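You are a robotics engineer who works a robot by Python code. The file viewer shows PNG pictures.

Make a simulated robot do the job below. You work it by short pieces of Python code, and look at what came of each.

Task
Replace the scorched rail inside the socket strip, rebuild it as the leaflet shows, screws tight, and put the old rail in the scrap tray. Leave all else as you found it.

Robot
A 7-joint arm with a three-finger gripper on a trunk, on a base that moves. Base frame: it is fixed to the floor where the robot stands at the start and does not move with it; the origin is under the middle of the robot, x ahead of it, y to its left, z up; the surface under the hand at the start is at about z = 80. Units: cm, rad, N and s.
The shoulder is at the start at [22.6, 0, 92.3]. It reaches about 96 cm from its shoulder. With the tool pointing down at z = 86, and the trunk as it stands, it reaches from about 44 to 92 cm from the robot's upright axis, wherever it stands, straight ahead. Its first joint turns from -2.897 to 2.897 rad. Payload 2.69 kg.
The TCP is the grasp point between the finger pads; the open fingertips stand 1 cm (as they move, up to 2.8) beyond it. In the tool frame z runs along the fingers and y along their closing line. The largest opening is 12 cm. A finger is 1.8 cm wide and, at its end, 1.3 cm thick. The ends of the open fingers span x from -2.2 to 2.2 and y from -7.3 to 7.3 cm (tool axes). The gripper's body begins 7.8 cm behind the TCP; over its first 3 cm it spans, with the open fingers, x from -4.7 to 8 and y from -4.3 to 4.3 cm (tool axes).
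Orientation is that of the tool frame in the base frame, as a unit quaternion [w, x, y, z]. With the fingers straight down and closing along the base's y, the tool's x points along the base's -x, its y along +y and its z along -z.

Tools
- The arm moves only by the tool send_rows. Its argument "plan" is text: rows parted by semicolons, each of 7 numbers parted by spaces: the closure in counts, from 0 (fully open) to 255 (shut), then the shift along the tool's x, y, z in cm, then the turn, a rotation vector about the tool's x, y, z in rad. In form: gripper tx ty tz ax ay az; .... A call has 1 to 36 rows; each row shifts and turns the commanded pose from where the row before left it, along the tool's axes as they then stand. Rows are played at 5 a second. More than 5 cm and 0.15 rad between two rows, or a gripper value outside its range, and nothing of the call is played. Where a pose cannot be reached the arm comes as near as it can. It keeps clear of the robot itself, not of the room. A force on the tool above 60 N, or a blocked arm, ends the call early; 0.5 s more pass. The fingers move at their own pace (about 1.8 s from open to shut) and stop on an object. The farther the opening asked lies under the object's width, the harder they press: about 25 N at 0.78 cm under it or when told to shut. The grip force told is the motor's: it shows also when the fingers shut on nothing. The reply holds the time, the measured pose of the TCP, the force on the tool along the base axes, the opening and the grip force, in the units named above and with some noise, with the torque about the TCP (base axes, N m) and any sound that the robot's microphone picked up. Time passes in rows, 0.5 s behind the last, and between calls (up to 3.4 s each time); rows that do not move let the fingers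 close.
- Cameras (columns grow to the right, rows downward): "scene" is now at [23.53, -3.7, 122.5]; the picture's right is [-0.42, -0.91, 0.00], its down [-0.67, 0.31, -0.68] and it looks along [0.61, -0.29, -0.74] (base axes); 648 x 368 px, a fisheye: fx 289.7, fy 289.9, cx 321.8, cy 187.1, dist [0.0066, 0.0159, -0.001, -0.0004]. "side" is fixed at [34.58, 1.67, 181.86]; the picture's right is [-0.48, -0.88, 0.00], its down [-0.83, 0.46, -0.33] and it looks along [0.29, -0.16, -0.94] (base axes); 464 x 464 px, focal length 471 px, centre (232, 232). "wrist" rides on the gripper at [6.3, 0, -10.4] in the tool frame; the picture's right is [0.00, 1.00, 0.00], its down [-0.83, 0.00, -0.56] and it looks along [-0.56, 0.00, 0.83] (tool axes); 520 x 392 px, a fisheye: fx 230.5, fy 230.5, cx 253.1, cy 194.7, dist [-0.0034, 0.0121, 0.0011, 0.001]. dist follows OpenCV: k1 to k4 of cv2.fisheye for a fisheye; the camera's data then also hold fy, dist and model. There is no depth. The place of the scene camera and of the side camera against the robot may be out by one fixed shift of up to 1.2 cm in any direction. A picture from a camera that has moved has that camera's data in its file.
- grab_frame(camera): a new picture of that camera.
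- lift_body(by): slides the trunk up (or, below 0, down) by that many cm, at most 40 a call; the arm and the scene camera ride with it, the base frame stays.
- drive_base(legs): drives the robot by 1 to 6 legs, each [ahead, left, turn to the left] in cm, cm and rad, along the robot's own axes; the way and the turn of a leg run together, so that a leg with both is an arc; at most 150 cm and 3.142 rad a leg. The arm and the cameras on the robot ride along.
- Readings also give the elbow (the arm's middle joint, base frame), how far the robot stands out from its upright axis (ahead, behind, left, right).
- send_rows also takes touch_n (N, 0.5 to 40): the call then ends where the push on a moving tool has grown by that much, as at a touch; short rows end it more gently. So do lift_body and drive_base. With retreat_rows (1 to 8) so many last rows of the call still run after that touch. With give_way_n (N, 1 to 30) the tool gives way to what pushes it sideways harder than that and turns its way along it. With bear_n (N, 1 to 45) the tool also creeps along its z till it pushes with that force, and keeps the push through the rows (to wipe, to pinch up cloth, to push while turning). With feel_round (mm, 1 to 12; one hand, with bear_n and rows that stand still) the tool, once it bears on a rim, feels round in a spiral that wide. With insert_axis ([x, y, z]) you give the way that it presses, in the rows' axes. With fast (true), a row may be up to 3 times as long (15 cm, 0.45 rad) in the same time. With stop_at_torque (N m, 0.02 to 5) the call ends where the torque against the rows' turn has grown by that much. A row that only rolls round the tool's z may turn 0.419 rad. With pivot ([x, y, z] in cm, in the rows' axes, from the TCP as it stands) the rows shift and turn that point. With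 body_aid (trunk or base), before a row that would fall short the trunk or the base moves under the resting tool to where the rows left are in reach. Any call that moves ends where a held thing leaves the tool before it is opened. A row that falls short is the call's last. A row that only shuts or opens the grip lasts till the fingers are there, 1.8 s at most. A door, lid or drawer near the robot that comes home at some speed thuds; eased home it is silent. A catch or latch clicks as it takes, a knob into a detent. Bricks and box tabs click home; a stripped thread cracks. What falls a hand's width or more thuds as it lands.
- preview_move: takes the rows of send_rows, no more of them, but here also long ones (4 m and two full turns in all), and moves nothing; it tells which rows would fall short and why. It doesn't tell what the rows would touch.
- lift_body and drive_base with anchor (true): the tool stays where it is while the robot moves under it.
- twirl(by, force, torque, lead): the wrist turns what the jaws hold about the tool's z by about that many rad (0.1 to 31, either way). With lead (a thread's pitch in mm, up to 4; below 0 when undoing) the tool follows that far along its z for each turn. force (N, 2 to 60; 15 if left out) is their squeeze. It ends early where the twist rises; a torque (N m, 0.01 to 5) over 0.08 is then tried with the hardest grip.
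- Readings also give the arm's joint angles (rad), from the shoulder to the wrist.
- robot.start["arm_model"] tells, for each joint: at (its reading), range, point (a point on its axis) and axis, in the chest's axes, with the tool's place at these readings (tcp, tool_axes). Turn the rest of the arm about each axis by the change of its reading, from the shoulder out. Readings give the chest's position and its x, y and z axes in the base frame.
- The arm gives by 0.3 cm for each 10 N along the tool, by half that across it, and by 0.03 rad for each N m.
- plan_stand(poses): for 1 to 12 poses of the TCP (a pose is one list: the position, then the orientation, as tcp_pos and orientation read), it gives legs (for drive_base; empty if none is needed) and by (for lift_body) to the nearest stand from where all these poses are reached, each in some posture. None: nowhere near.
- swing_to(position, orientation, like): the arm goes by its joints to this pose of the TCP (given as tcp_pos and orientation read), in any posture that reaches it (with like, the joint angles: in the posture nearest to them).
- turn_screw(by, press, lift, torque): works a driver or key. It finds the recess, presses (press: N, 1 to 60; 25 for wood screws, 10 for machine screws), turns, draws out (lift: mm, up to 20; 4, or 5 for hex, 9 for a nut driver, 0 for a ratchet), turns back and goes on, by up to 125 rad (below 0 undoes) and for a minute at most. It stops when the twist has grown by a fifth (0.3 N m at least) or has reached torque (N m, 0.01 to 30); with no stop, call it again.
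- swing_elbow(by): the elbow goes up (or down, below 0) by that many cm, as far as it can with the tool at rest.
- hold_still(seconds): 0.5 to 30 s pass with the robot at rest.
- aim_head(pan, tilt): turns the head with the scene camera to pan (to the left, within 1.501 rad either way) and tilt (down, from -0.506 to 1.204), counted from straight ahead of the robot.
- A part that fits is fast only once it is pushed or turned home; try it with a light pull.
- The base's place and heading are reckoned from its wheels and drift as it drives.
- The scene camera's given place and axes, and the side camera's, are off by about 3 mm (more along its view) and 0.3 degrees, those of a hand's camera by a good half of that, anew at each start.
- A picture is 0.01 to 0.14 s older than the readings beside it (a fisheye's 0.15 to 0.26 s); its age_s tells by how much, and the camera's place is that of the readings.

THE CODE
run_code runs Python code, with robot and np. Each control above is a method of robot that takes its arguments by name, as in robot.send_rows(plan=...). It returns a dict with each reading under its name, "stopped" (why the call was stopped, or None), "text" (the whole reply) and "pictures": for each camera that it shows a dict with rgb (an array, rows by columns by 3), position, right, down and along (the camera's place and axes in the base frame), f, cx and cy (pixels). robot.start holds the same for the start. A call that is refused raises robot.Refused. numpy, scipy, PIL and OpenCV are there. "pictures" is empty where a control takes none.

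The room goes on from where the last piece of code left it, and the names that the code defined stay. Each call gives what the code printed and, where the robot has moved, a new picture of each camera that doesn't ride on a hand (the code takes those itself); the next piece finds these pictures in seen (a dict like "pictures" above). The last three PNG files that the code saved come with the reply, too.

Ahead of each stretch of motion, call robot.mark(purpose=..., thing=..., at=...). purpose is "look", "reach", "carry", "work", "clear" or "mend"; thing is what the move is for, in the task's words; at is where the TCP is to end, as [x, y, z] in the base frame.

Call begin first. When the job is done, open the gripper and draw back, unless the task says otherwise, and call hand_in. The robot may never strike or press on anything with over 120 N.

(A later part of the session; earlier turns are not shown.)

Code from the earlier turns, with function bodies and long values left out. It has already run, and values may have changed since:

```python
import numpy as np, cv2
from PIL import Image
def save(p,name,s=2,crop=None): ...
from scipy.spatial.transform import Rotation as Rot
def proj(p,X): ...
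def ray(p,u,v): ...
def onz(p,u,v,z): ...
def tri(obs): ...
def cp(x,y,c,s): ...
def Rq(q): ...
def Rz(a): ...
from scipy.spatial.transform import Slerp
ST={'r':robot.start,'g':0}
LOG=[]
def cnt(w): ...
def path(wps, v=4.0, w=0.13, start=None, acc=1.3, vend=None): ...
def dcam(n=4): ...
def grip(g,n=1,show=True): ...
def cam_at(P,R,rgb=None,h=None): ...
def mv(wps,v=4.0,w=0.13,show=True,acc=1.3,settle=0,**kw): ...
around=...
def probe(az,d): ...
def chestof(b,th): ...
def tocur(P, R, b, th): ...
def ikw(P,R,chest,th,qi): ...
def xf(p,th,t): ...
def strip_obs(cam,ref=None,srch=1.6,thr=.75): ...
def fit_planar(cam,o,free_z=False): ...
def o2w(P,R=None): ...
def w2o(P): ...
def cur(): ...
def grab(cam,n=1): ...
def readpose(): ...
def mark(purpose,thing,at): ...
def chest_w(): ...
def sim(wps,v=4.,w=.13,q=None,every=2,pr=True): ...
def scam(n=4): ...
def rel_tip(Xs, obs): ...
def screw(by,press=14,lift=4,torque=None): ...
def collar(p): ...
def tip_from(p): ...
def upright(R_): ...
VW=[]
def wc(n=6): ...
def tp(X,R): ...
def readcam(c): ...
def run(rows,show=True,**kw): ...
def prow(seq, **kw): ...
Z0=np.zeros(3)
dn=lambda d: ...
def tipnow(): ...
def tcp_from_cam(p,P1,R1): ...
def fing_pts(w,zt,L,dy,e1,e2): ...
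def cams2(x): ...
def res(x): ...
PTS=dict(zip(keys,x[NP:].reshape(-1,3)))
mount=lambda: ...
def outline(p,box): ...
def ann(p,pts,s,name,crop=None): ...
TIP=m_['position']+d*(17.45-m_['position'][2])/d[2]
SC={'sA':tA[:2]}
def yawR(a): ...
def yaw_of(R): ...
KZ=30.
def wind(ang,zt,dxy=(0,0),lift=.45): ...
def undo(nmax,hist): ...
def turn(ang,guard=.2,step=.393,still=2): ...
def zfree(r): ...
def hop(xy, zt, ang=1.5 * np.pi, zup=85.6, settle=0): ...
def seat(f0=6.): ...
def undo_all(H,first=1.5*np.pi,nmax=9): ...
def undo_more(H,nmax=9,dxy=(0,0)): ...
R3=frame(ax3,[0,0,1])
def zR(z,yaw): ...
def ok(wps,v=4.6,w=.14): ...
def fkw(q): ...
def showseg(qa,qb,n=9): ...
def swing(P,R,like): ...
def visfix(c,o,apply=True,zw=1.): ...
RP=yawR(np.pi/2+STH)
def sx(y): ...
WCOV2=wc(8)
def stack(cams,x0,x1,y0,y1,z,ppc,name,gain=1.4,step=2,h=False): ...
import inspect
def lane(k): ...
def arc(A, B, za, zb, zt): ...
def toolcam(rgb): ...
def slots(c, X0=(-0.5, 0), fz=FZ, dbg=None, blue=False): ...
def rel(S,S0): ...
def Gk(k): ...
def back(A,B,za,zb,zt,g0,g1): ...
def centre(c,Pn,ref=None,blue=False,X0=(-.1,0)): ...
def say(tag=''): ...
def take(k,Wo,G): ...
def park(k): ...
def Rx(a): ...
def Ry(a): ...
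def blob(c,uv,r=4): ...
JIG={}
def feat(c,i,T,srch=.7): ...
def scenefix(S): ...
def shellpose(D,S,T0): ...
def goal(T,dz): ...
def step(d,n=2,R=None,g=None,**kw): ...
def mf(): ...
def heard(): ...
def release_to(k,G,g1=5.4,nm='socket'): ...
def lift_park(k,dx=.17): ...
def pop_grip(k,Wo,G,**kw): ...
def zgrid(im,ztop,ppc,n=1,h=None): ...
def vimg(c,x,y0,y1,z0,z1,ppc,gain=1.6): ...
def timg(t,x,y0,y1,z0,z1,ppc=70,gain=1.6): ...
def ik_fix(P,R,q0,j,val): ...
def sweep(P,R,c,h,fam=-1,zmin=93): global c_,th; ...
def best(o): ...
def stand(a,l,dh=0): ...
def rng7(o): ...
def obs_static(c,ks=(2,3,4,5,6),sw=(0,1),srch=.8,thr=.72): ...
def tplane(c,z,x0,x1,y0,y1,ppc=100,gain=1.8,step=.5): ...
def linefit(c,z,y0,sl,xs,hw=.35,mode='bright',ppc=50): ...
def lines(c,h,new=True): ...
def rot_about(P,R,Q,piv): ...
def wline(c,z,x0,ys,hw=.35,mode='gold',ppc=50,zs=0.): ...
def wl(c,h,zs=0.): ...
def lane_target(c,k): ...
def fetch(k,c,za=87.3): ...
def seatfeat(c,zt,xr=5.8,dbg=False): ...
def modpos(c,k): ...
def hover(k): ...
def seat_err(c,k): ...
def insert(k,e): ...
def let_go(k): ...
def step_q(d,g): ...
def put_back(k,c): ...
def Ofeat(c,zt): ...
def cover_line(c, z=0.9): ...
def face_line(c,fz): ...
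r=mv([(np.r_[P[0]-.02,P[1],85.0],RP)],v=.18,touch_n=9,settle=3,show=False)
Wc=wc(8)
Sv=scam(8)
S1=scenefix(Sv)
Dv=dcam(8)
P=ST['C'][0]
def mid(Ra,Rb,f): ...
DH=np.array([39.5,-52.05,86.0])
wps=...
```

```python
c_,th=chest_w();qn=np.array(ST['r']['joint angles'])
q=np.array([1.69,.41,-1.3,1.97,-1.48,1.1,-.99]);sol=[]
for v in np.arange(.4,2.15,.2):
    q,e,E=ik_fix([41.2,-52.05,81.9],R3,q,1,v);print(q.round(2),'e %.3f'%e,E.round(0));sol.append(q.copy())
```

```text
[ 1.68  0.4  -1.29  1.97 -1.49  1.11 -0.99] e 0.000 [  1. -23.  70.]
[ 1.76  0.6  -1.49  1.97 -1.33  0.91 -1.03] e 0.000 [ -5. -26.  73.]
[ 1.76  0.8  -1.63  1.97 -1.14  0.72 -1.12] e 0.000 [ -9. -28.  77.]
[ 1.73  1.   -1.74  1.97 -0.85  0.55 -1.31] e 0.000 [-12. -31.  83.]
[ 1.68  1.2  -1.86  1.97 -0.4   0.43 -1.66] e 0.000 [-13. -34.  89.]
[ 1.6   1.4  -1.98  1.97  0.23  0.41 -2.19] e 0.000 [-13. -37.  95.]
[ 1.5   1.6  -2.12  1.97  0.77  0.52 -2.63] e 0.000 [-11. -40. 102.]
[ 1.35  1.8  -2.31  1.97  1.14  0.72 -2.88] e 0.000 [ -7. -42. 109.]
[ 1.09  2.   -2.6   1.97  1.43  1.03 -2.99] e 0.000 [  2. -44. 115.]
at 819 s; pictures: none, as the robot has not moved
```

```python
P=ST['C'][0]
mark('clear','cover',P+[0,0,4])
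step_q(np.array([0,0,.17]),cnt(6.6));say()
WCOVend=wc(6)
wps=[(P+[0,0,4.2],RP),([49.5,-20,94],mid(RP,R3,.18)),([45,-43,95],mid(RP,R3,.68),cnt(5.0)),([40.5,-51,89.5],mid(RP,R3,.95)),(DH,R3)]
mark('reach','screwdriver',[41.2,-52.05,81.9])
r=mv(wps,v=4,w=.12,settle=3);print(r['elbow'])
Wc=wc(8);Sv=scam(8);Dv=dcam(8);save(Wc,'a.png',2);save(Sv,'b.png',6,(380,110,520,230));save(Dv,'c.png',6,(350,160,464,290))
```

```text
t 819.6 P [50.66 -9.66 85.14] F [-0.2, 0.2, -0.2] w 6.54 [] None
t 824.5 tcp [38.95, -52.62, 86.25] q [0.01, 0.732, -0.009, 0.681] F [0.4, -1.3, 0.7] T [0.01, 0.02, 0.01] w 5.01 gf 0.1 stop: None
    mean force: [-0.08, -0.08, -0.25]
    joint angles: [1.688, 0.501, -1.272, 2.051, -1.445, 1.077, -0.874]
    joints allow a turn about the tool's z of: [5.934, -2.094]
    stops so far: 1, the hardest at 64 N
    resid [0.11 0.22 0.19] [-2.2  1.9 -3.6]
[-1.76, -24.87, 71.37]
at 825 s; pictures: scene, side, a.png, b.png, c.png
```

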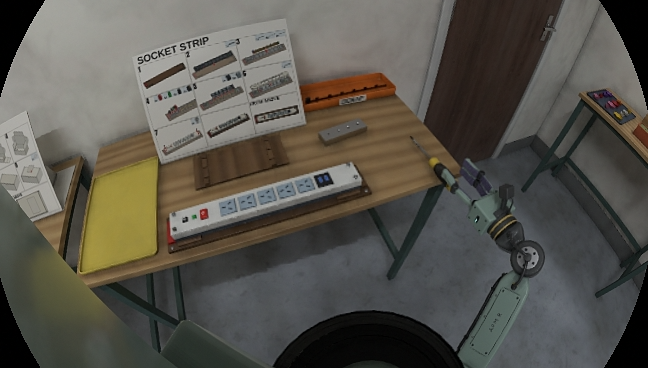

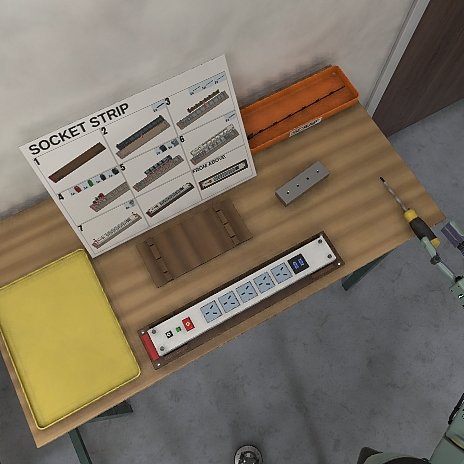

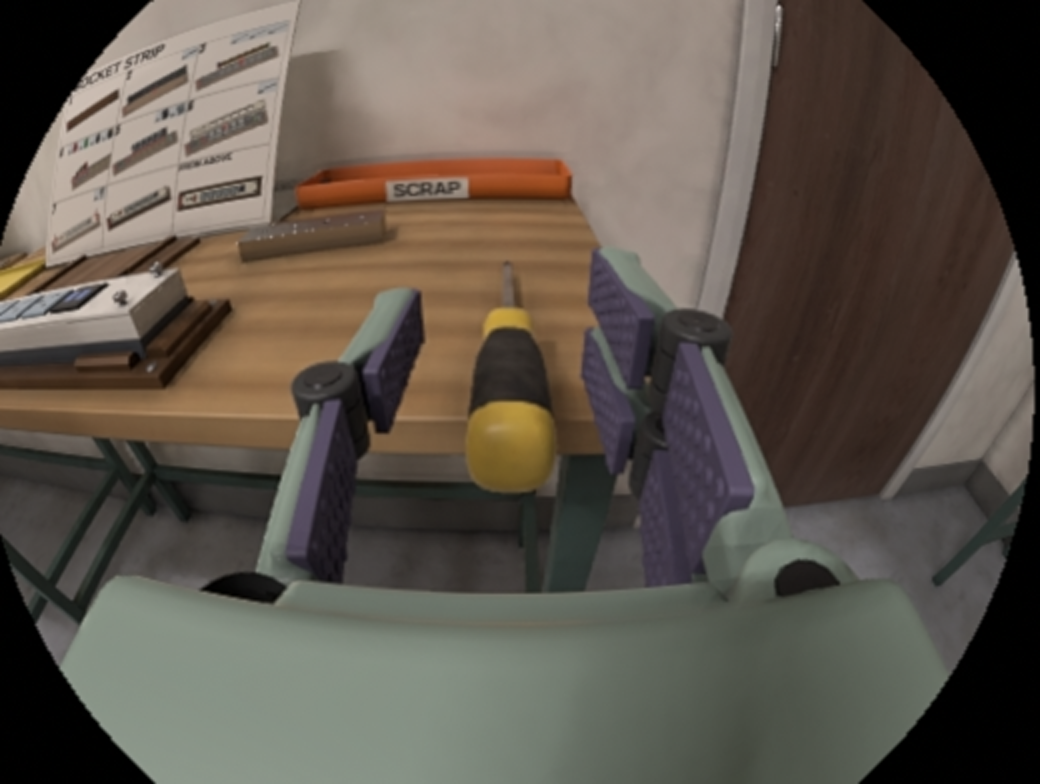

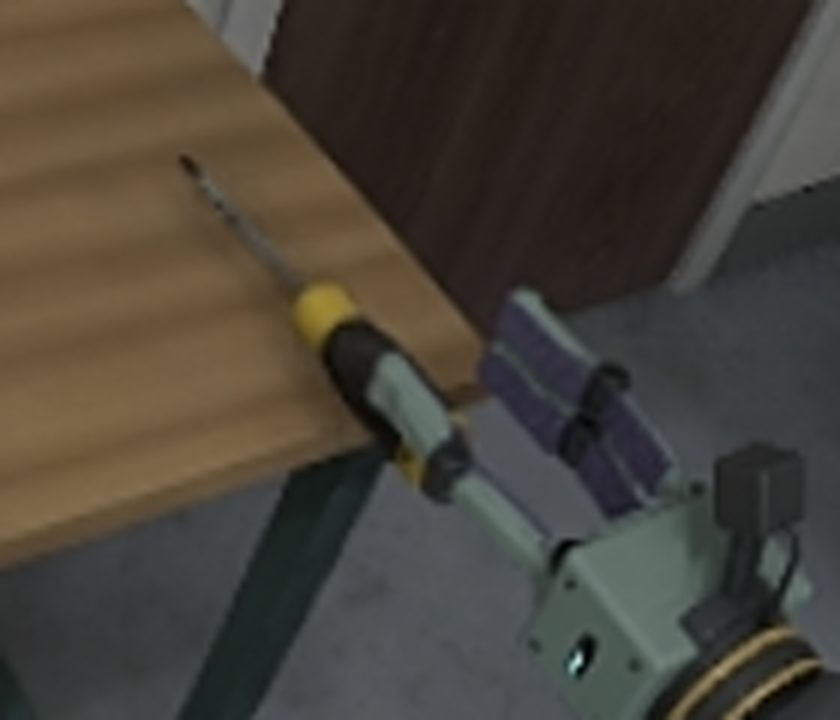

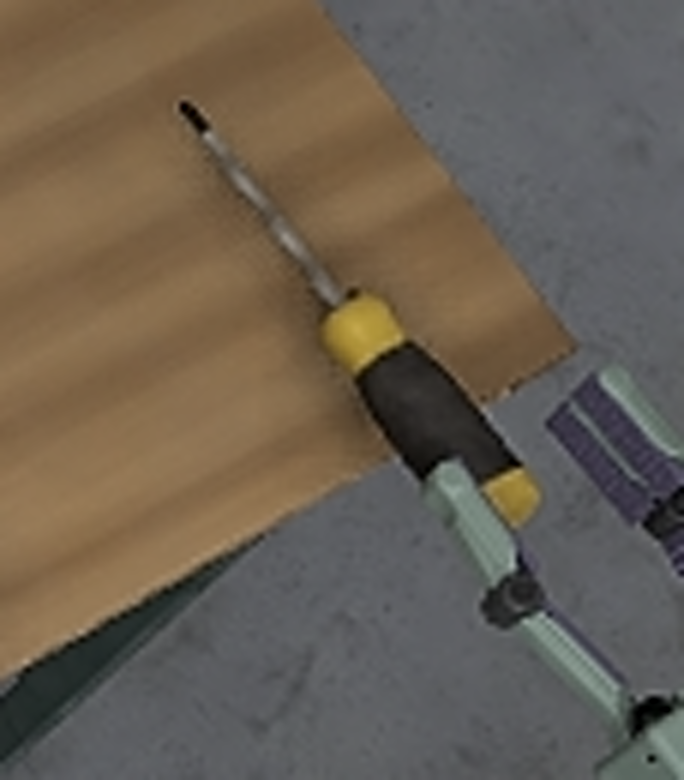

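```python
WD0=Wc;S1=scenefix(Sv);ks=(380,110);kd=(350,160)
Pr,Rr=readpose();Wr_=cam_at(Pr-[.06,.17,0],ST['C'][1],Wc['rgb'])
save(Wc,'a.png',8,(215,120,295,255))
for nm,W in (('tracked',Wc),('read',Wr_)):
    print(nm)
    uv,s=blob(W,proj(W,JIG['jRn']),5);print(' jRn',(onz(W,*uv,81.0)-JIG['jRn']).round(2),s)
    for h in ('h1','h2','h3','h4'): print(' ',h,proj(W,PTS[h]).round(1)*2,end='')
    print()
    print(' tip',*tri([(W,253.4,130.7),(Dv,*cp(184,101,kd,6))]))
    print(' edge',onz(W,280,209.5,80.06).round(2),onz(W,215,208.5,80.06).round(2))
print('tip D+S',*tri([(S1,*cp(183,157,ks,6)),(Dv,*cp(184,101,kd,6))]))
print('collar centre D+S',*tri([(S1,*cp(327,315,ks,6)),(Dv,*cp(362,332,kd,6))]))
print('edge D',onz(Dv,*cp(390,461,kd,6),80.06).round(2),onz(Dv,*cp(578,349,kd,6),80.06).round(2))
print('end D',onz(Dv,*cp(532,515,kd,6),82.0).round(2))
save(Wc,'b.png',5,(0,90,210,200))
```

```text
scene fix 2 [-0.13 -0.17 -0.18] 0.11
tracked
 jRn [-0.46 -0.55  0.  ] 79.0
  h1 [262.4 227.6]  h2 [293.6 223.2]  h3 [324.6 218. ]  h4 [357.8 212.4]
 tip [ 60.149 -52.24   80.271] [array([ 0.3, -0.2]), array([-0.2,  0.2])]
 edge [ 43.74 -54.35  80.06] [ 43.83 -48.99  80.06]
read
 jRn [-0.14 -0.18  0.  ] 79.0
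  h1 [263.  229.6]  h2 [294.2 225.2]  h3 [325.2 220. ]  h4 [358.4 214.4]
 tip [ 60.105 -52.162  80.478] [array([ 0.1, -0.1]), array([-0.1,  0.1])]
 edge [ 44.   -54.34  80.06] [ 44.1  -48.89  80.06]
tip D+S [ 60.139 -52.19   80.409] [array([ 0.1, -0. ]), array([-0.1,  0. ])]
collar centre D+S [ 48.661 -52.111  81.392] [array([-0.1,  0. ]), array([ 0.1, -0. ])]
edge D [ 44.09 -50.67  80.06] [ 44.33 -59.64  80.06]
end D [ 39.69 -52.99  82.  ]
at 825 s; pictures: a.png, b.png
```

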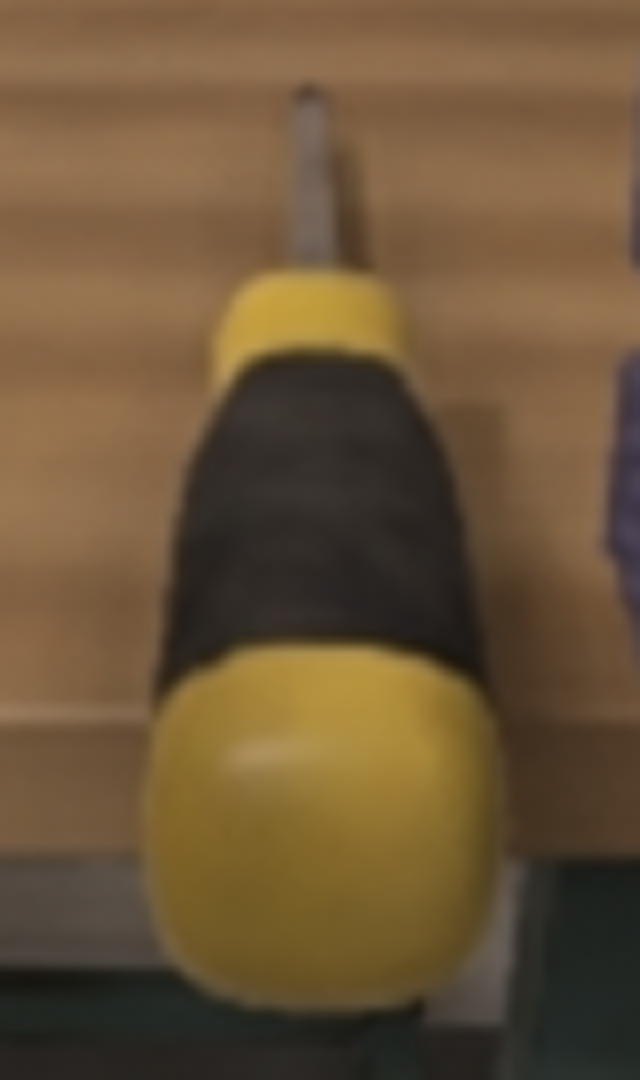

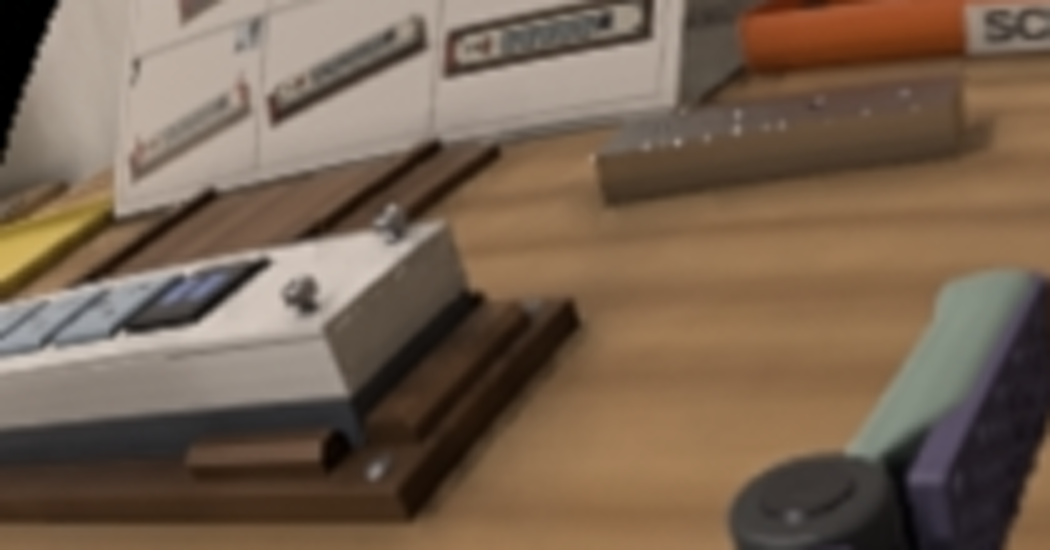

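```python
W=cam_at(Pr-[.04,.15,-.03],ST['C'][1],Wc['rgb'])
def onx(c,u,v,x):
    d=ray(c,u,v);o=c['position'];return o+d*(x-o[0])/d[0]
k=(215,120)
for nm,p,x in (('cap centre',(323,828),40.7),('cap top',(323,645),41.4),('cap L',(143,820),40.7),('cap R',(505,820),40.7),('cap bottom',(323,1012),40.1),('collar top',(311,270),49.6),('black front top',(315,350),47.5),('tip',(309,88),60.13)):
    print(nm,onx(W,*cp(*p,k,8),x).round(2))
# silhouette check: superellipse sections along the fitted axis
```

```text
cap centre [ 40.7  -52.19  81.82]
cap top [ 41.4  -52.18  83.23]
cap L [ 40.7  -50.67  81.9 ]
cap R [ 40.7  -53.72  81.91]
cap bottom [ 40.1  -52.2   80.11]
collar top [ 49.6  -52.1   82.38]
black front top [ 47.5  -52.14  82.47]
tip [ 60.13 -52.1   80.52]
at 825 s; pictures: none, as the robot has not moved
```

```python
print(sorted(set(round(l['gripper_width'],1) for l in LOG[:130])))
idx=[i for i,v in enumerate(VW) if v['position'][2]>110]
print(idx[-6:],len(VW))
H0=VW[idx[-1]]
save(H0,'a.png',6,(205,90,305,270))
```

```text
[0.0, 2.9, 3.1, 3.2, 3.3, 3.4, 4.1, 4.6, 4.8, 6.0, 6.5, 12.0]
[13, 14, 15, 16, 17, 18] 124
at 825 s; pictures: a.png
```

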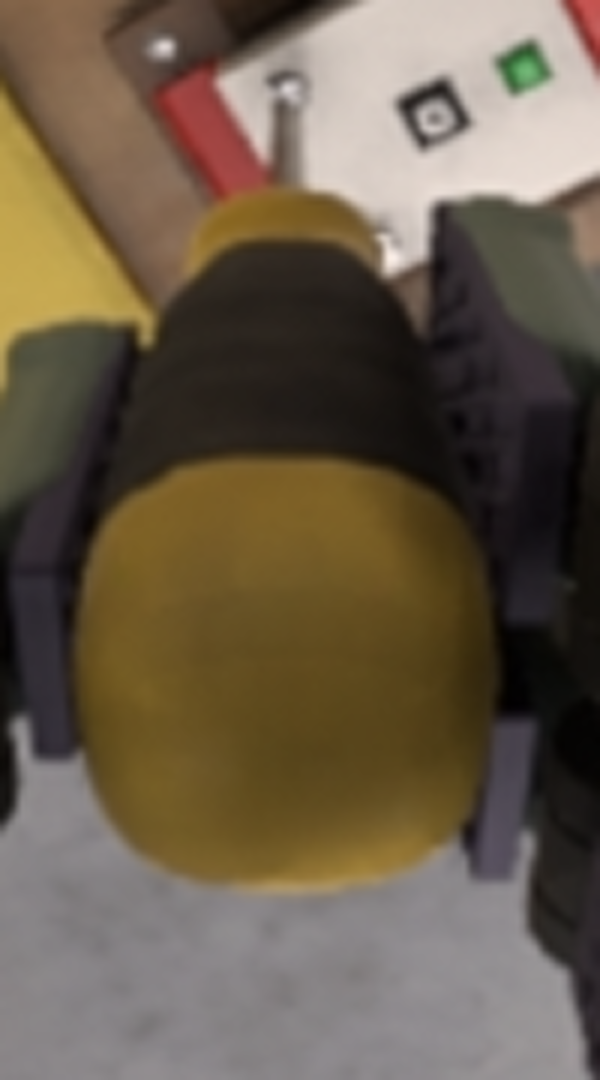

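```python
t=toolcam(H0['rgb']);k0=(205,90)
ax=[]
for s,p0,p1 in ((18.75,(290,456),(323,645)),(12.65,(287,239),(315,350)),(10.5,(286,190),(311,270))):
    X0=onz(t,*cp(*p0,k0,6),17.45-s);rad=X0[0]-.03
    X=onx(W,*cp(*p1,k,8),60.13-s*.997+rad*.07);ax.append((X[0]-rad*.07,X[1],X[2]-rad));print(s,X0.round(2),'r %.2f'%rad,np.round(ax[-1],2))
ax.append((60.13,-52.1,80.42));ax=np.array(ax)
kz=np.polyfit(ax[:,0]-41.3,ax[:,2],1);ky=np.polyfit(ax[:,0]-41.3,ax[:,1],1);print(kz,ky,(np.polyval(kz,ax[:,0]-41.3)-ax[:,2]).round(2))
```

```text
18.75 [ 1.36  0.05 -1.3 ] r 1.33 [ 41.44 -52.18  81.8 ]
12.65 [1.06 0.02 4.8 ] r 1.03 [ 47.52 -52.14  81.39]
10.5 [1.04 0.   6.95] r 1.01 [ 49.66 -52.1   81.3 ]
[-0.074 81.853] [  0.004 -52.165] [ 0.04 -0.   -0.07  0.03]
at 825 s; pictures: none, as the robot has not moved
```

```python
ST['C']=(Pr-[.04,.15,-.03],ST['C'][1])
R4=Rz(.004)@Ry(.004)@R3;print(R4[:,2])
DG=np.array([41.35,-52.16,81.85])
mv([([40.2,-52.16,82.8],R4,cnt(4.2)),(DG-[.7,0,-.05],R4)],v=1.3,show=False);say()
r=mv([(DG,R4)],v=.3,touch_n=2.5,settle=3,show=False);say()
Wc=wc(8);save(Wc,'a.png',6,(205,90,305,270));t=toolcam(Wc['rgb'])
P,R=readpose();P=P-[.04,.15,-.03];print(P)
ztip=60.13-P[0];print(ztip)
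mk=[[0,0,ztip]]+[[rad,0,ztip-s] for s,rad in ((18.75,1.33),(12.65,1.03),(10.5,1.01))]
ann(t,[np.array(m) for m in mk],6,'a.png',(205,90,305,270))
```

```text
[ 0.997  0.004 -0.074]
 t 826.1 P [ 40.64 -52.17  81.81] F [-0.3, 0.8, 0.6] w 4.15 [] None
 t 827.9 P [ 41.36 -52.2   81.71] F [0.0, 0.4, -0.3] w 4.15 ['mean force: [0.08, -0.18, -0.05]'] None
[ 41.32  -52.351  81.741]
18.809821105086193
at 828 s; pictures: scene, side, a.png
```

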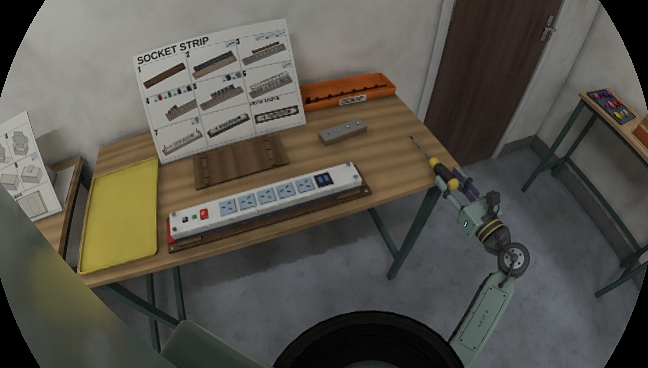

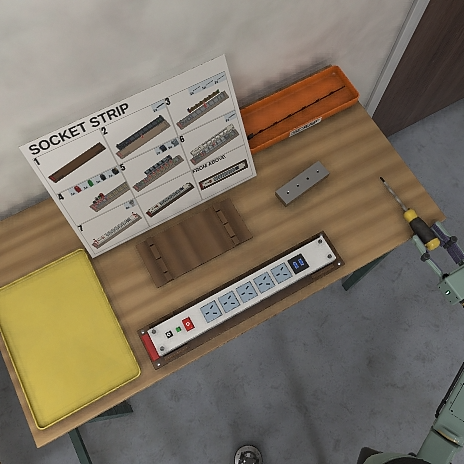

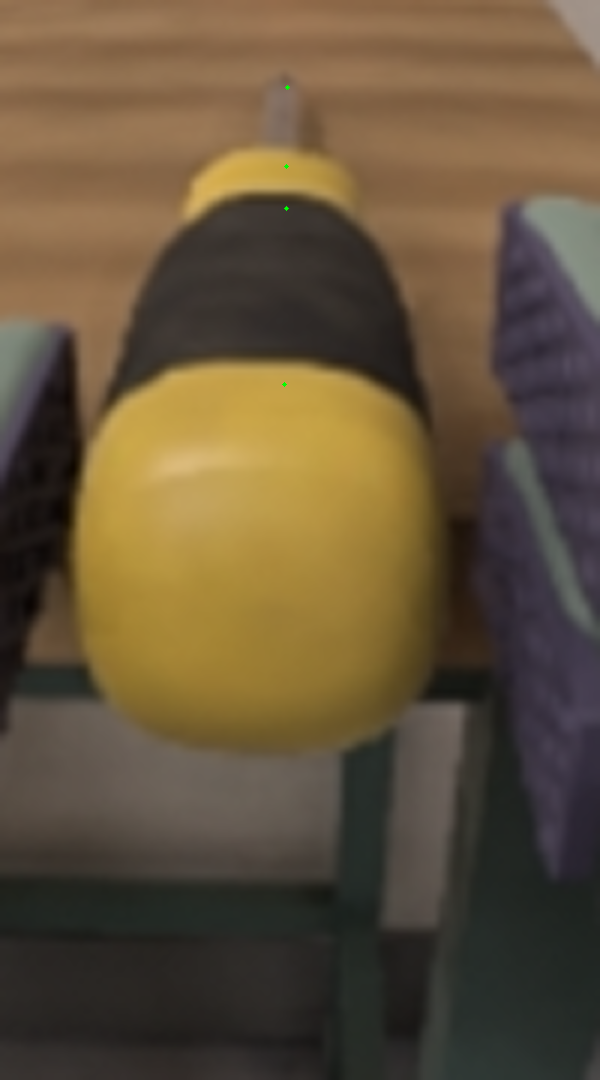

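```python
P,R=ST['C']
mv([(P+R@np.array([.21,-.19,0]),R)],v=.3,show=False)
grip(255,3,show=False);say();print(ST['r']['torque'])
Wc=wc(8);t=toolcam(Wc['rgb']);DGP=ST['C']
ann(t,[np.array(m) for m in mk],6,'a.png',(205,90,305,270))
```

```text
t 829.9 P [ 41.45 -52.01  81.9 ] F [-0.1, 0.7, 0.5] w 2.89 ['mean force: [0.07, -0.11, 0.05]'] None
[-0.01, -0.01, 0.01]
at 830 s; pictures: scene, side, a.png
```

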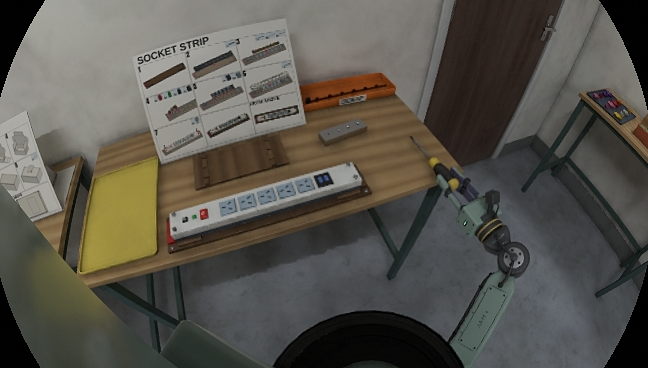

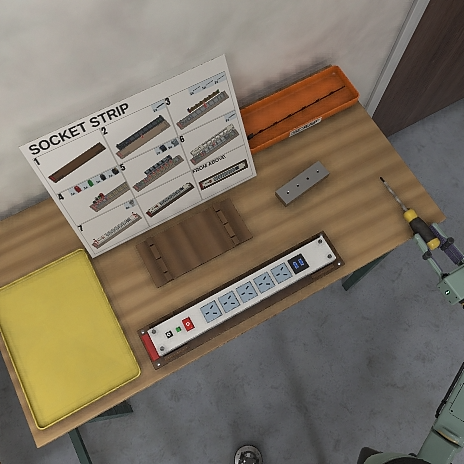

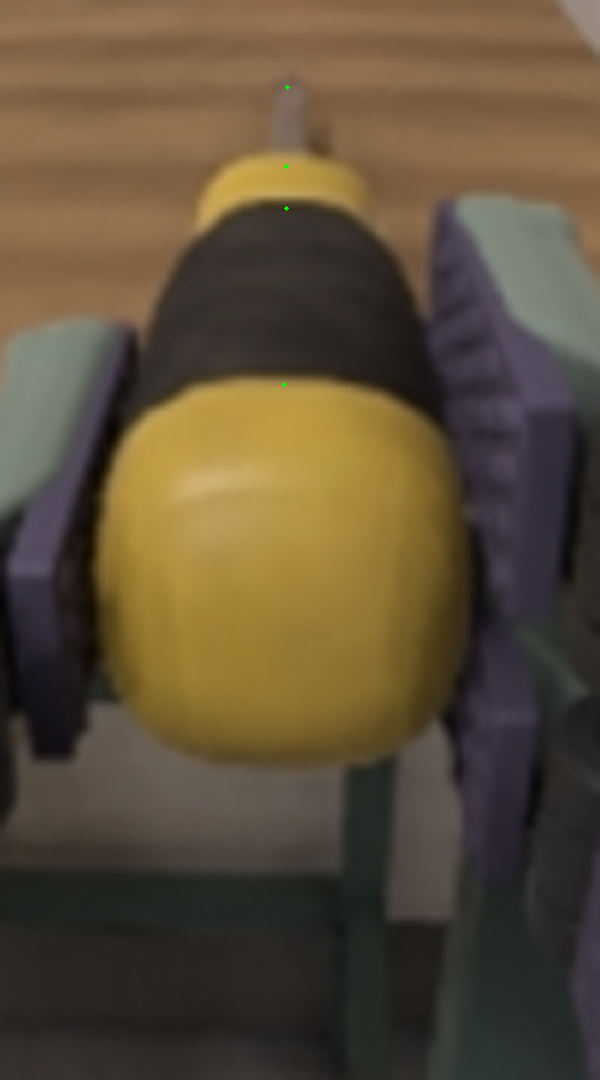

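```python
TIP=np.array([.1,.03,18.85])
P,R=ST['C']
RV=yawR(1.0)
tA=np.array([48.85,-29.6,86.4])
wps=[(P+[0,0,3.5],R),tp([58.5,-47,86.5],mid(R,RV,.3)),tp([53.5,-37,88.3],mid(R,RV,.7)),tp([49.3,-30.3,87.6],mid(R,RV,.98)),tp(tA,RV)]
ps,_=path(wps,3.5,.11,ST['C']);tips=np.array([p+r@TIP for p,r in ps]);print(tips[::2].round(1))
q,mt=sim(wps,every=4)
if ok(wps):
    mark('carry','screwdriver',tp(tA,RV)[0])
    r=mv(wps,v=3.5,w=.11,acc=1.0,settle=4)
Wc=wc(8);Sv=scam(8);Dv=dcam(8);t=toolcam(Wc['rgb'])
ann(t,[np.array(m) for m in mk],6,'a.png',(205,70,305,250));save(Wc,'b.png',2)
```

```text
[[ 60.2 -51.9  81.6]
 [ 60.1 -51.3  84.9]
 [ 59.6 -49.3  86. ]
 [ 58.6 -47.2  86.5]
 [ 57.3 -44.7  87.2]
 [ 55.8 -41.4  88.1]
 [ 54.2 -38.   88.4]
 [ 52.4 -35.1  88. ]
 [ 50.8 -32.   87.7]
 [ 49.1 -29.9  87.1]]
[ 1.67  0.46 -1.31  2.   -1.47  1.07 -0.94] e 0.00 elbow [ -0. -24.  70.] tcp [ 41.4 -52.   83.1]
[ 1.42  0.93 -1.12  2.03 -1.4   1.17 -0.7 ] e 0.00 elbow [ -5. -37.  82.] tcp [ 41.9 -50.9  93. ]
[ 1.19  1.41 -1.    1.95 -1.26  1.44 -0.59] e 0.00 elbow [ -1. -45.  99.] tcp [ 43.7 -45.9 101.6]
[ 0.91  1.79 -1.03  1.86 -1.14  1.71 -0.53] e 0.00 elbow [  9. -46. 112.] tcp [ 46.9 -36.8 105.8]
[ 0.66  1.96 -1.15  1.81 -1.07  1.85 -0.49] e 0.00 elbow [ 17. -44. 117.] tcp [ 48.8 -29.7 105.2]
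t 835.0 tcp [48.75, -30.8, 105.15] q [0.0, 0.883, 0.469, -0.001] F [1.4, 0.9, -0.5] T [0.01, -0.03, -0.01] w 2.89 gf 25.2 stop: None
    mean force: [0.21, -0.01, -0.74]
    joint angles: [0.661, 1.957, -1.157, 1.813, -1.079, 1.847, -0.494]
    joints allow a turn about the tool's z of: [3.491, -2.443]
    stops so far: 1, the hardest at 64 N
    resid [ 0.17  0.02 -0.17] [-0.6  1.9 -0. ]
at 835 s; pictures: scene, side, a.png, b.png
```

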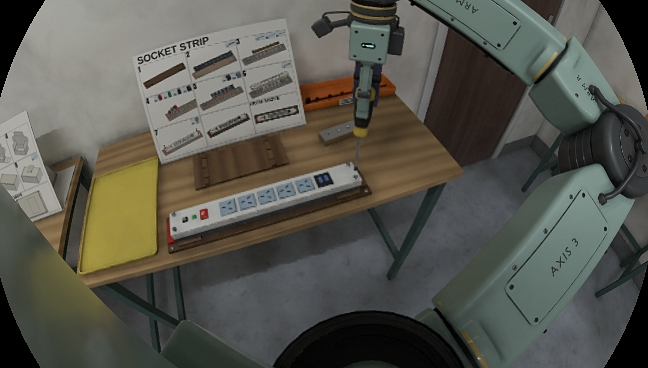

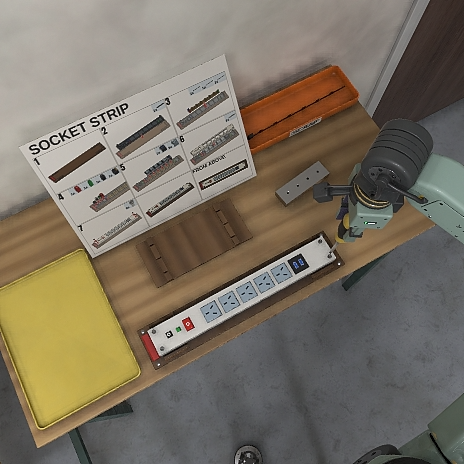

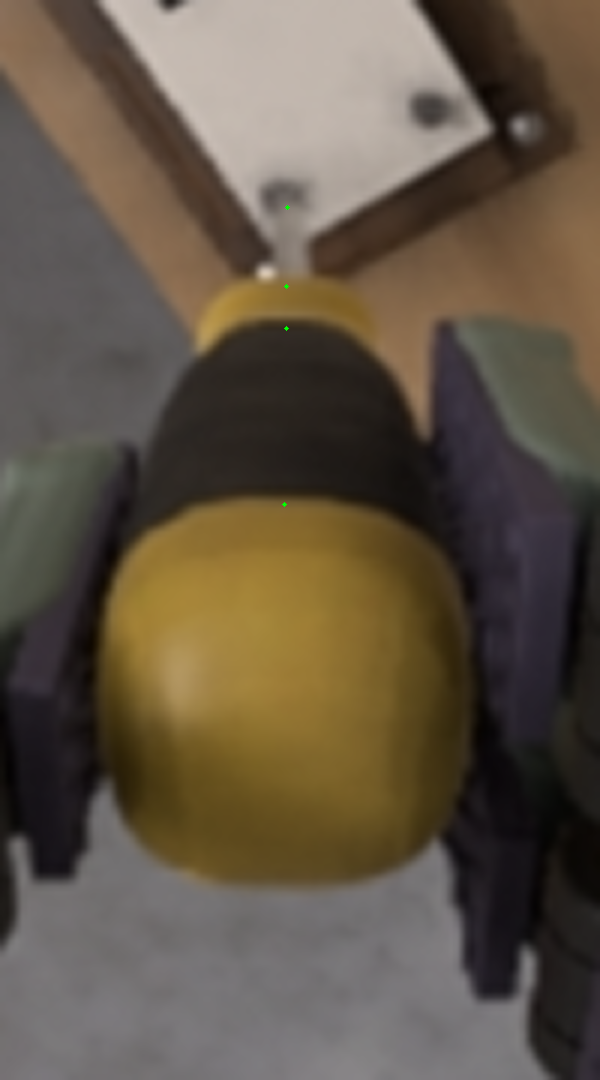

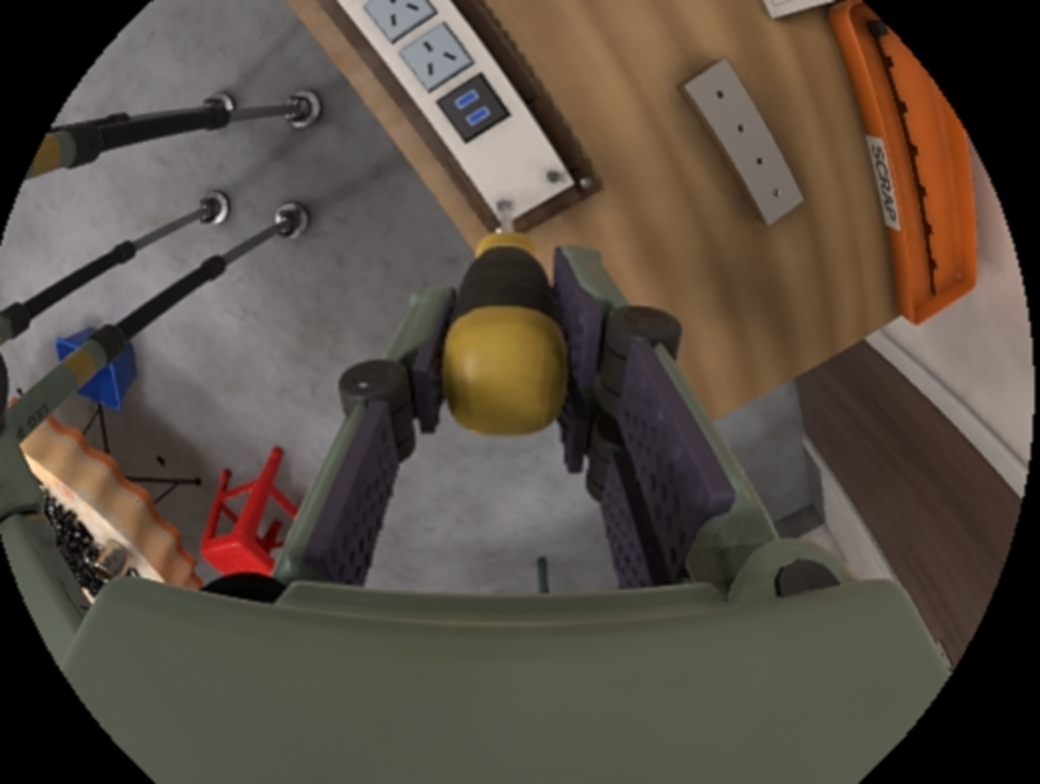

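```python
o=strip_obs(Wc,thr=.6);d=visfix(Wc,o,apply=False);print([(X.round(1)) for X,u in o])
S1=scenefix(Sv)
X=np.array([49.5,-29.6,85.3])
ims=[around(p,X,14,15) for p in (Wc,S1,Dv)]
Image.fromarray(np.hstack(ims)).save('a.png')
print(proj(toolcam(None),[.034,.022,17.45]),proj(toolcam(None),TIP))
```

```text
visual fix [ 0.227 -0.028 -0.217] turn 0.0061 e 0.00 2
[array([ 50.7, -18.9,  84.7]), array([ 50.7, -23. ,  84.7])]
scene fix 2 [-0.15 -0.15 -0.16] 0.1
crop (242, 85) 15
crop (339, 157) 15
crop (313, 238) 15
[252.582 106.084] [252.658 103.345]
at 835 s; pictures: a.png
```

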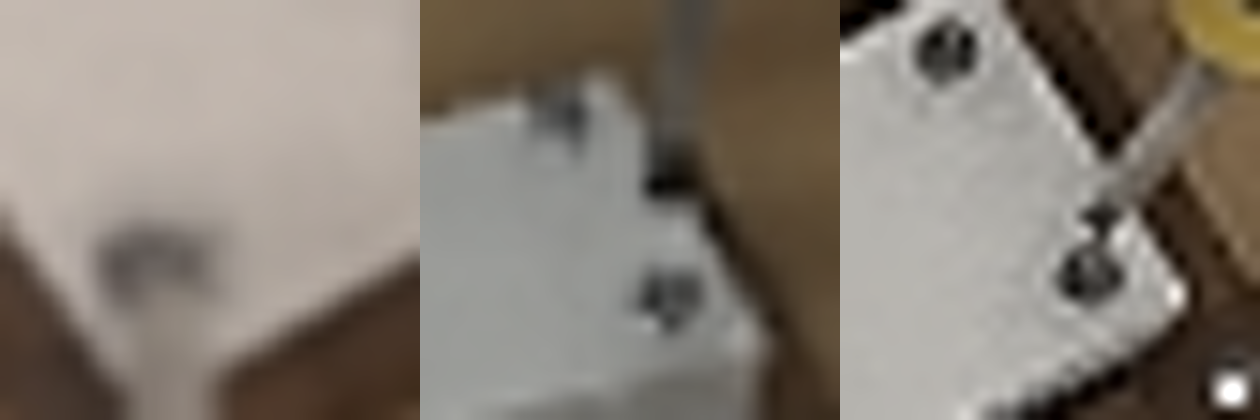

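```python
kw_,ks,kd=(242,85),(339,157),(313,238)
Wf=xf(Wc,0,np.array([.2,0,-.2]))
print('screw A',*tri([(S1,*cp(250,293,ks,15)),(Dv,*cp(250,273,kd,15))]))
print('screw B',*tri([(S1,*cp(138,112,ks,15)),(Dv,*cp(106,50,kd,15))]))
print('tip',*tri([(S1,*cp(247,203,ks,15)),(Dv,*cp(252,228,kd,15))]))
print('wrist A',onz(Wf,*cp(152,268,kw_,15),84.85).round(2),'wrist B',onz(Wf,*cp(431,108,(205,70),6),84.85).round(2))
t=toolcam(Wc['rgb'])
print('tip in tool',onz(t,*cp(172,292,kw_,15),18.85).round(2),'shaft',onz(t,*cp(172,400,kw_,15),12).round(2),'screw in tool',onz(t,*cp(152,268,kw_,15),20.2).round(2))
print(tipnow(),readpose()[0]+readpose()[1]@TIP)
```

```text
screw A [ 48.836 -29.799  84.599] [array([ 0., -0.]), array([-0.,  0.])]
screw B [ 52.649 -29.739  84.59 ] [array([ 0.2, -0.1]), array([-0.2,  0.1])]
tip [ 49.114 -29.675  86.27 ] [array([-0.2,  0.1]), array([ 0.2, -0.1])]
wrist A [ 48.87 -29.65  84.85] wrist B [ 52.67 -29.63  84.85]
tip in tool [ 0.01  0.07 18.85] shaft [ 0.66  0.07 12.  ] screw in tool [-0.04 -0.1  20.2 ]
[ 48.85 -29.6   86.4 ] [ 48.987 -29.595  86.235]
at 835 s; pictures: none, as the robot has not moved
```

```python
TIP=np.array([.1,.07,18.85])
P,R=ST['C'];ST['C']=(P+[.2,-.02,-.17],R);print(tipnow())
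t0=tipnow();SA=t0[:2]+[-.24,-.06]
mark('work','screw',tp([*SA,84.4],R)[0])
r=mv([tp([*SA,85.5],R),tp([*SA,85.15],R)],v=.4,touch_n=3,show=False);say()
if not r['stopped']:
    r=mv([tp([*SA,84.3],R)],v=.12,touch_n=3,show=False);say()
tz=tipnow()[2];print(tipnow())
ST['C']=tp([*SA,tz],R)
Wc=wc(8);Sv=scam(8);Dv=dcam(8);S1=scenefix(Sv)
Image.fromarray(np.hstack([around(p,X,14,15) for p in (Wc,S1,Dv)])).save('a.png')
```

```text
[ 49.084 -29.642  86.23 ]
 t 836.5 P [ 48.51 -29.67 103.94] F [0.4, -0.9, -1.0] w 2.89 [] None
 t 838.6 P [ 48.67 -29.69 103.59] F [0.5, 0.0, 0.1] w 2.89 [] stopped in row 8: the force on the tool changed by as much as was asked; the commanded pose now lies on the row's line, as far along as the tool got
[ 48.766 -29.667  84.74 ]
scene fix 2 [-0.17 -0.14 -0.14] 0.1
crop (243, 86) 15
crop (339, 157) 15
crop (313, 238) 15
at 839 s; pictures: scene, side, a.png
```

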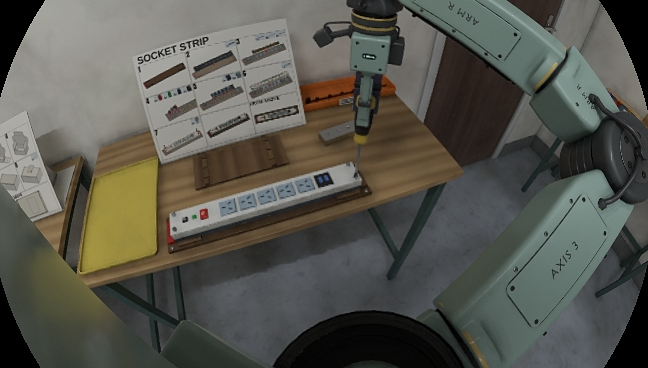

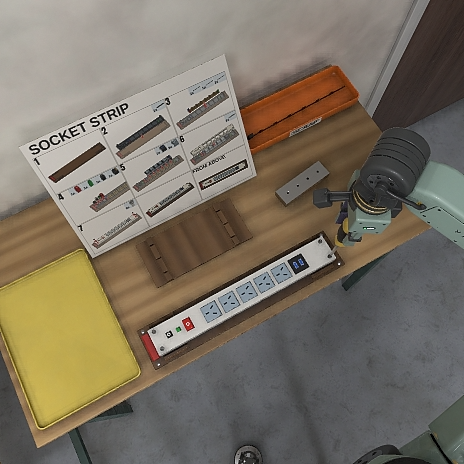

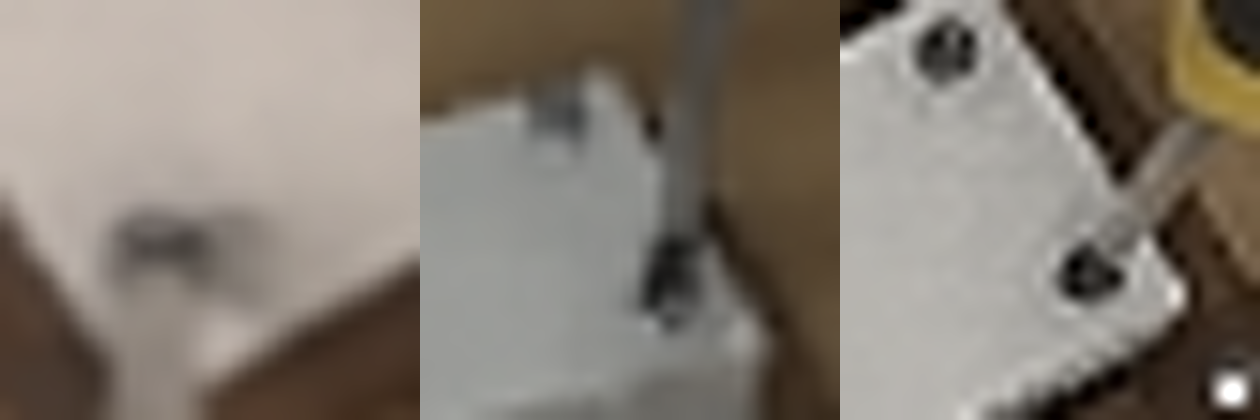

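```python
def stroke(ang,dz=0.,guard=.16,step=.393,still=2,show=True):
    n=int(np.ceil(abs(ang)/step-1e-6))
    r=prow([(dn(dz/n),ang/n)]*n+[(Z0,0)]*still,stop_at_torque=guard)
    if r['stopped']: ST['C']=readpose()
    P,R=readpose();print('   free height %.3f'%zfree(r),'read tip',(P+R@TIP).round(2));return r
prow([(dn(.2),0),(Z0,0)])
r=stroke(2.75,.15,step=.3)
Wc=wc(8);Sv=scam(8);Dv=dcam(8);S1=scenefix(Sv)
Image.fromarray(np.hstack([around(p,X,14,15) for p in (Wc,S1,Dv)])).save('a.png')
```

```text
t 839.0 F [0.5, -0.4, 5.5] T [-0.03, -0.01, -0.01] w 2.89 q [0.677, 1.936, -1.171, 1.854, -1.096, 1.824, -0.485] z 103.57 stop: None []
t 841.5 F [0.65, 0.54, 3.23] T [0.08, -0.08, 0.0] w 2.89 q [0.705, 2.002, -1.22, 1.854, -1.051, 1.752, 2.232] z 103.4 stop: None []
   free height 84.518 read tip [ 48.79 -29.79  84.53]
scene fix 2 [-0.15 -0.18 -0.15] 0.05
crop (233, 92) 15
crop (339, 158) 15
crop (313, 238) 15
at 842 s; pictures: scene, side, a.png
```

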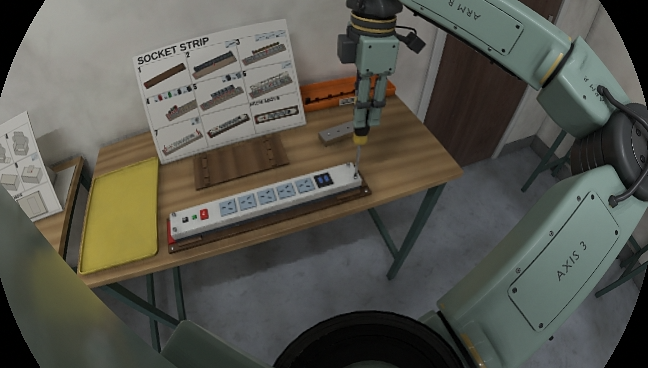

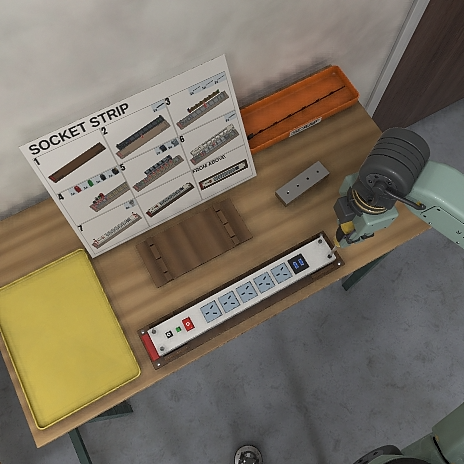

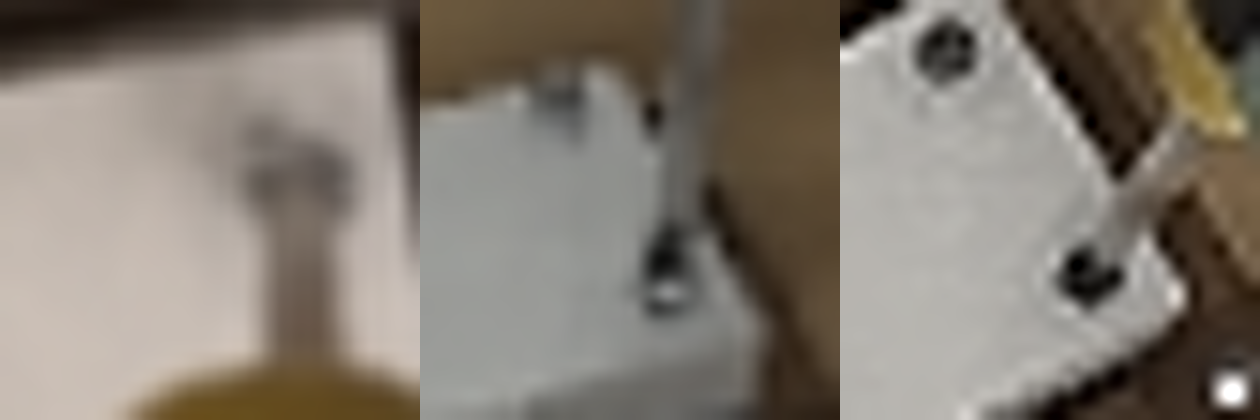

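```python
def cycle(zf,press=.22,step=.393,guard=.16,ang=1.5*np.pi):
    F=mf();dxy=np.clip(.04*F[:2],-.06,.06)
    n=int(np.ceil(ang/.41));z=tipnow()[2];top=zf+.42;zt=zf-press
    prow([(dn(-(top-z)*.6),0),(dn(-(top-z)*.4),0)]+[(Z0,-ang/n)]*n+[(np.r_[dxy,0]+dn((top-zt)*.55),0),(dn((top-zt)*.45),0)],show=False)
    r=stroke(ang,.052*ang/(1.5*np.pi),guard,step)
    return r,zfree(r)
zf=84.52
for i in range(4):
    r,z=cycle(zf)
    if r['stopped'] or abs(z-(zf-.05))>.13 or r.get('heard'): break
    zf=.5*(z+zf-.052)
print(zf)
```

```text
t 847.9 F [-0.21, -0.16, 5.08] T [0.04, 0.05, -0.01] w 2.89 q [0.688, 1.997, -1.216, 1.845, -1.058, 1.772, 2.238] z 103.38 stop: None []
   free height 84.437 read tip [ 48.74 -29.76  84.51]
t 854.7 F [0.4, 0.51, 2.99] T [-0.02, -0.01, -0.02] w 2.89 q [0.7, 2.011, -1.23, 1.854, -1.047, 1.745, 2.236] z 103.28 stop: None []
   free height 84.300 read tip [ 48.76 -29.73  84.41]
t 861.1 F [0.43, 0.46, 3.18] T [0.07, -0.11, -0.01] w 2.89 q [0.705, 2.005, -1.218, 1.857, -1.049, 1.749, 2.232] z 103.27 stop: None []
   free height 84.204 read tip [ 48.74 -29.7   84.4 ]
t 867.7 F [-0.16, 0.26, 3.28] T [0.11, -0.04, 0.01] w 2.89 q [0.691, 1.995, -1.218, 1.852, -1.061, 1.766, 2.246] z 103.29 stop: None []
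   free height 84.109 read tip [ 48.7  -29.65  84.36]
84.15416666666668
at 868 s; pictures: scene, side
```

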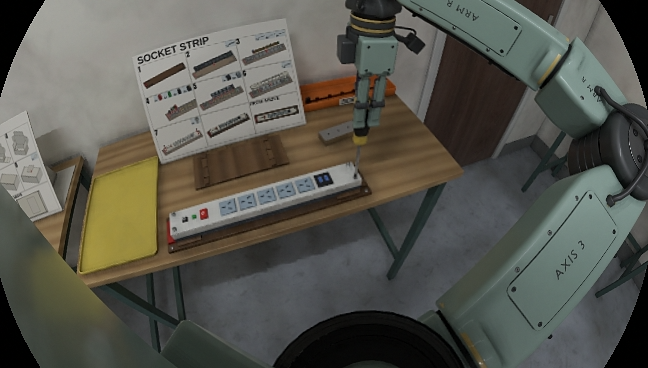

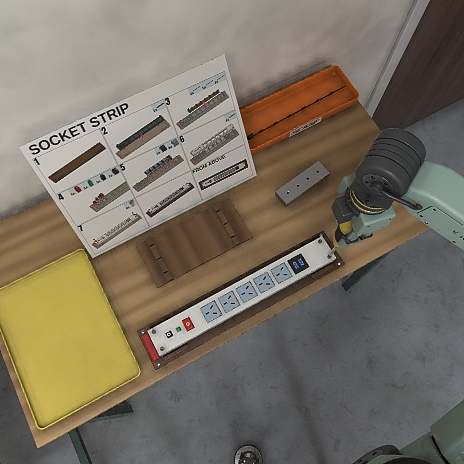

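```python
import inspect
print(tipnow(), readpose()[0]+readpose()[1]@TIP, ST['r']['joint angles'], KZ)
print(ST['r']['text'])
w=wc();s=scam();d=dcam()
X=np.array([48.85,-29.7,84.4])
a=around(w,X,50,6);b=around(s,X,50,6);c=around(d,X,50,6)
Image.fromarray(np.hstack([a,b,c])).save('a.png')
Image.fromarray(s['rgb']).save('b.png')
```

```text
[ 48.894 -29.648  83.98 ] [ 48.701 -29.654  84.362] [0.691, 1.995, -1.218, 1.852, -1.061, 1.766, 2.246] 30.0
time_s: 867.7
tcp_pos: [48.7, -30.43, 103.29]
orientation: [-0.003, -0.629, 0.778, -0.001]
wrist_force: [0.7, 0.3, 3.6]
mean force: [-0.16, 0.26, 3.28]
torque: [0.11, -0.04, 0.01]
gripper_width: 2.89
grip_force: 24.7
joint angles: [0.691, 1.995, -1.218, 1.852, -1.061, 1.766, 2.246]
elbow: [16.22, -43.61, 118.11]
joints allow a turn about the tool's z of: [0.873, -5.236]
trunk travel left (down, up): [-60.1, 1.2]
robot x, y, heading: [-4.7, 4.85, -0.819]
stands out: [68.3, 30.6, 30.6, 30.6]
chest position: [4.15, -3.97, 102.42]
chest axes: [[0.6805, -0.7327, 0.0003], [0.7327, 0.6805, -0.0002], [-0.0001, 0.0004, 1.0]]
head pan, tilt: [0.452, 0.901]
stops so far: 1, the hardest at 64 N
crop (203, 53) 6
crop (305, 127) 6
crop (278, 206) 6
at 868 s; pictures: a.png, b.png
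```

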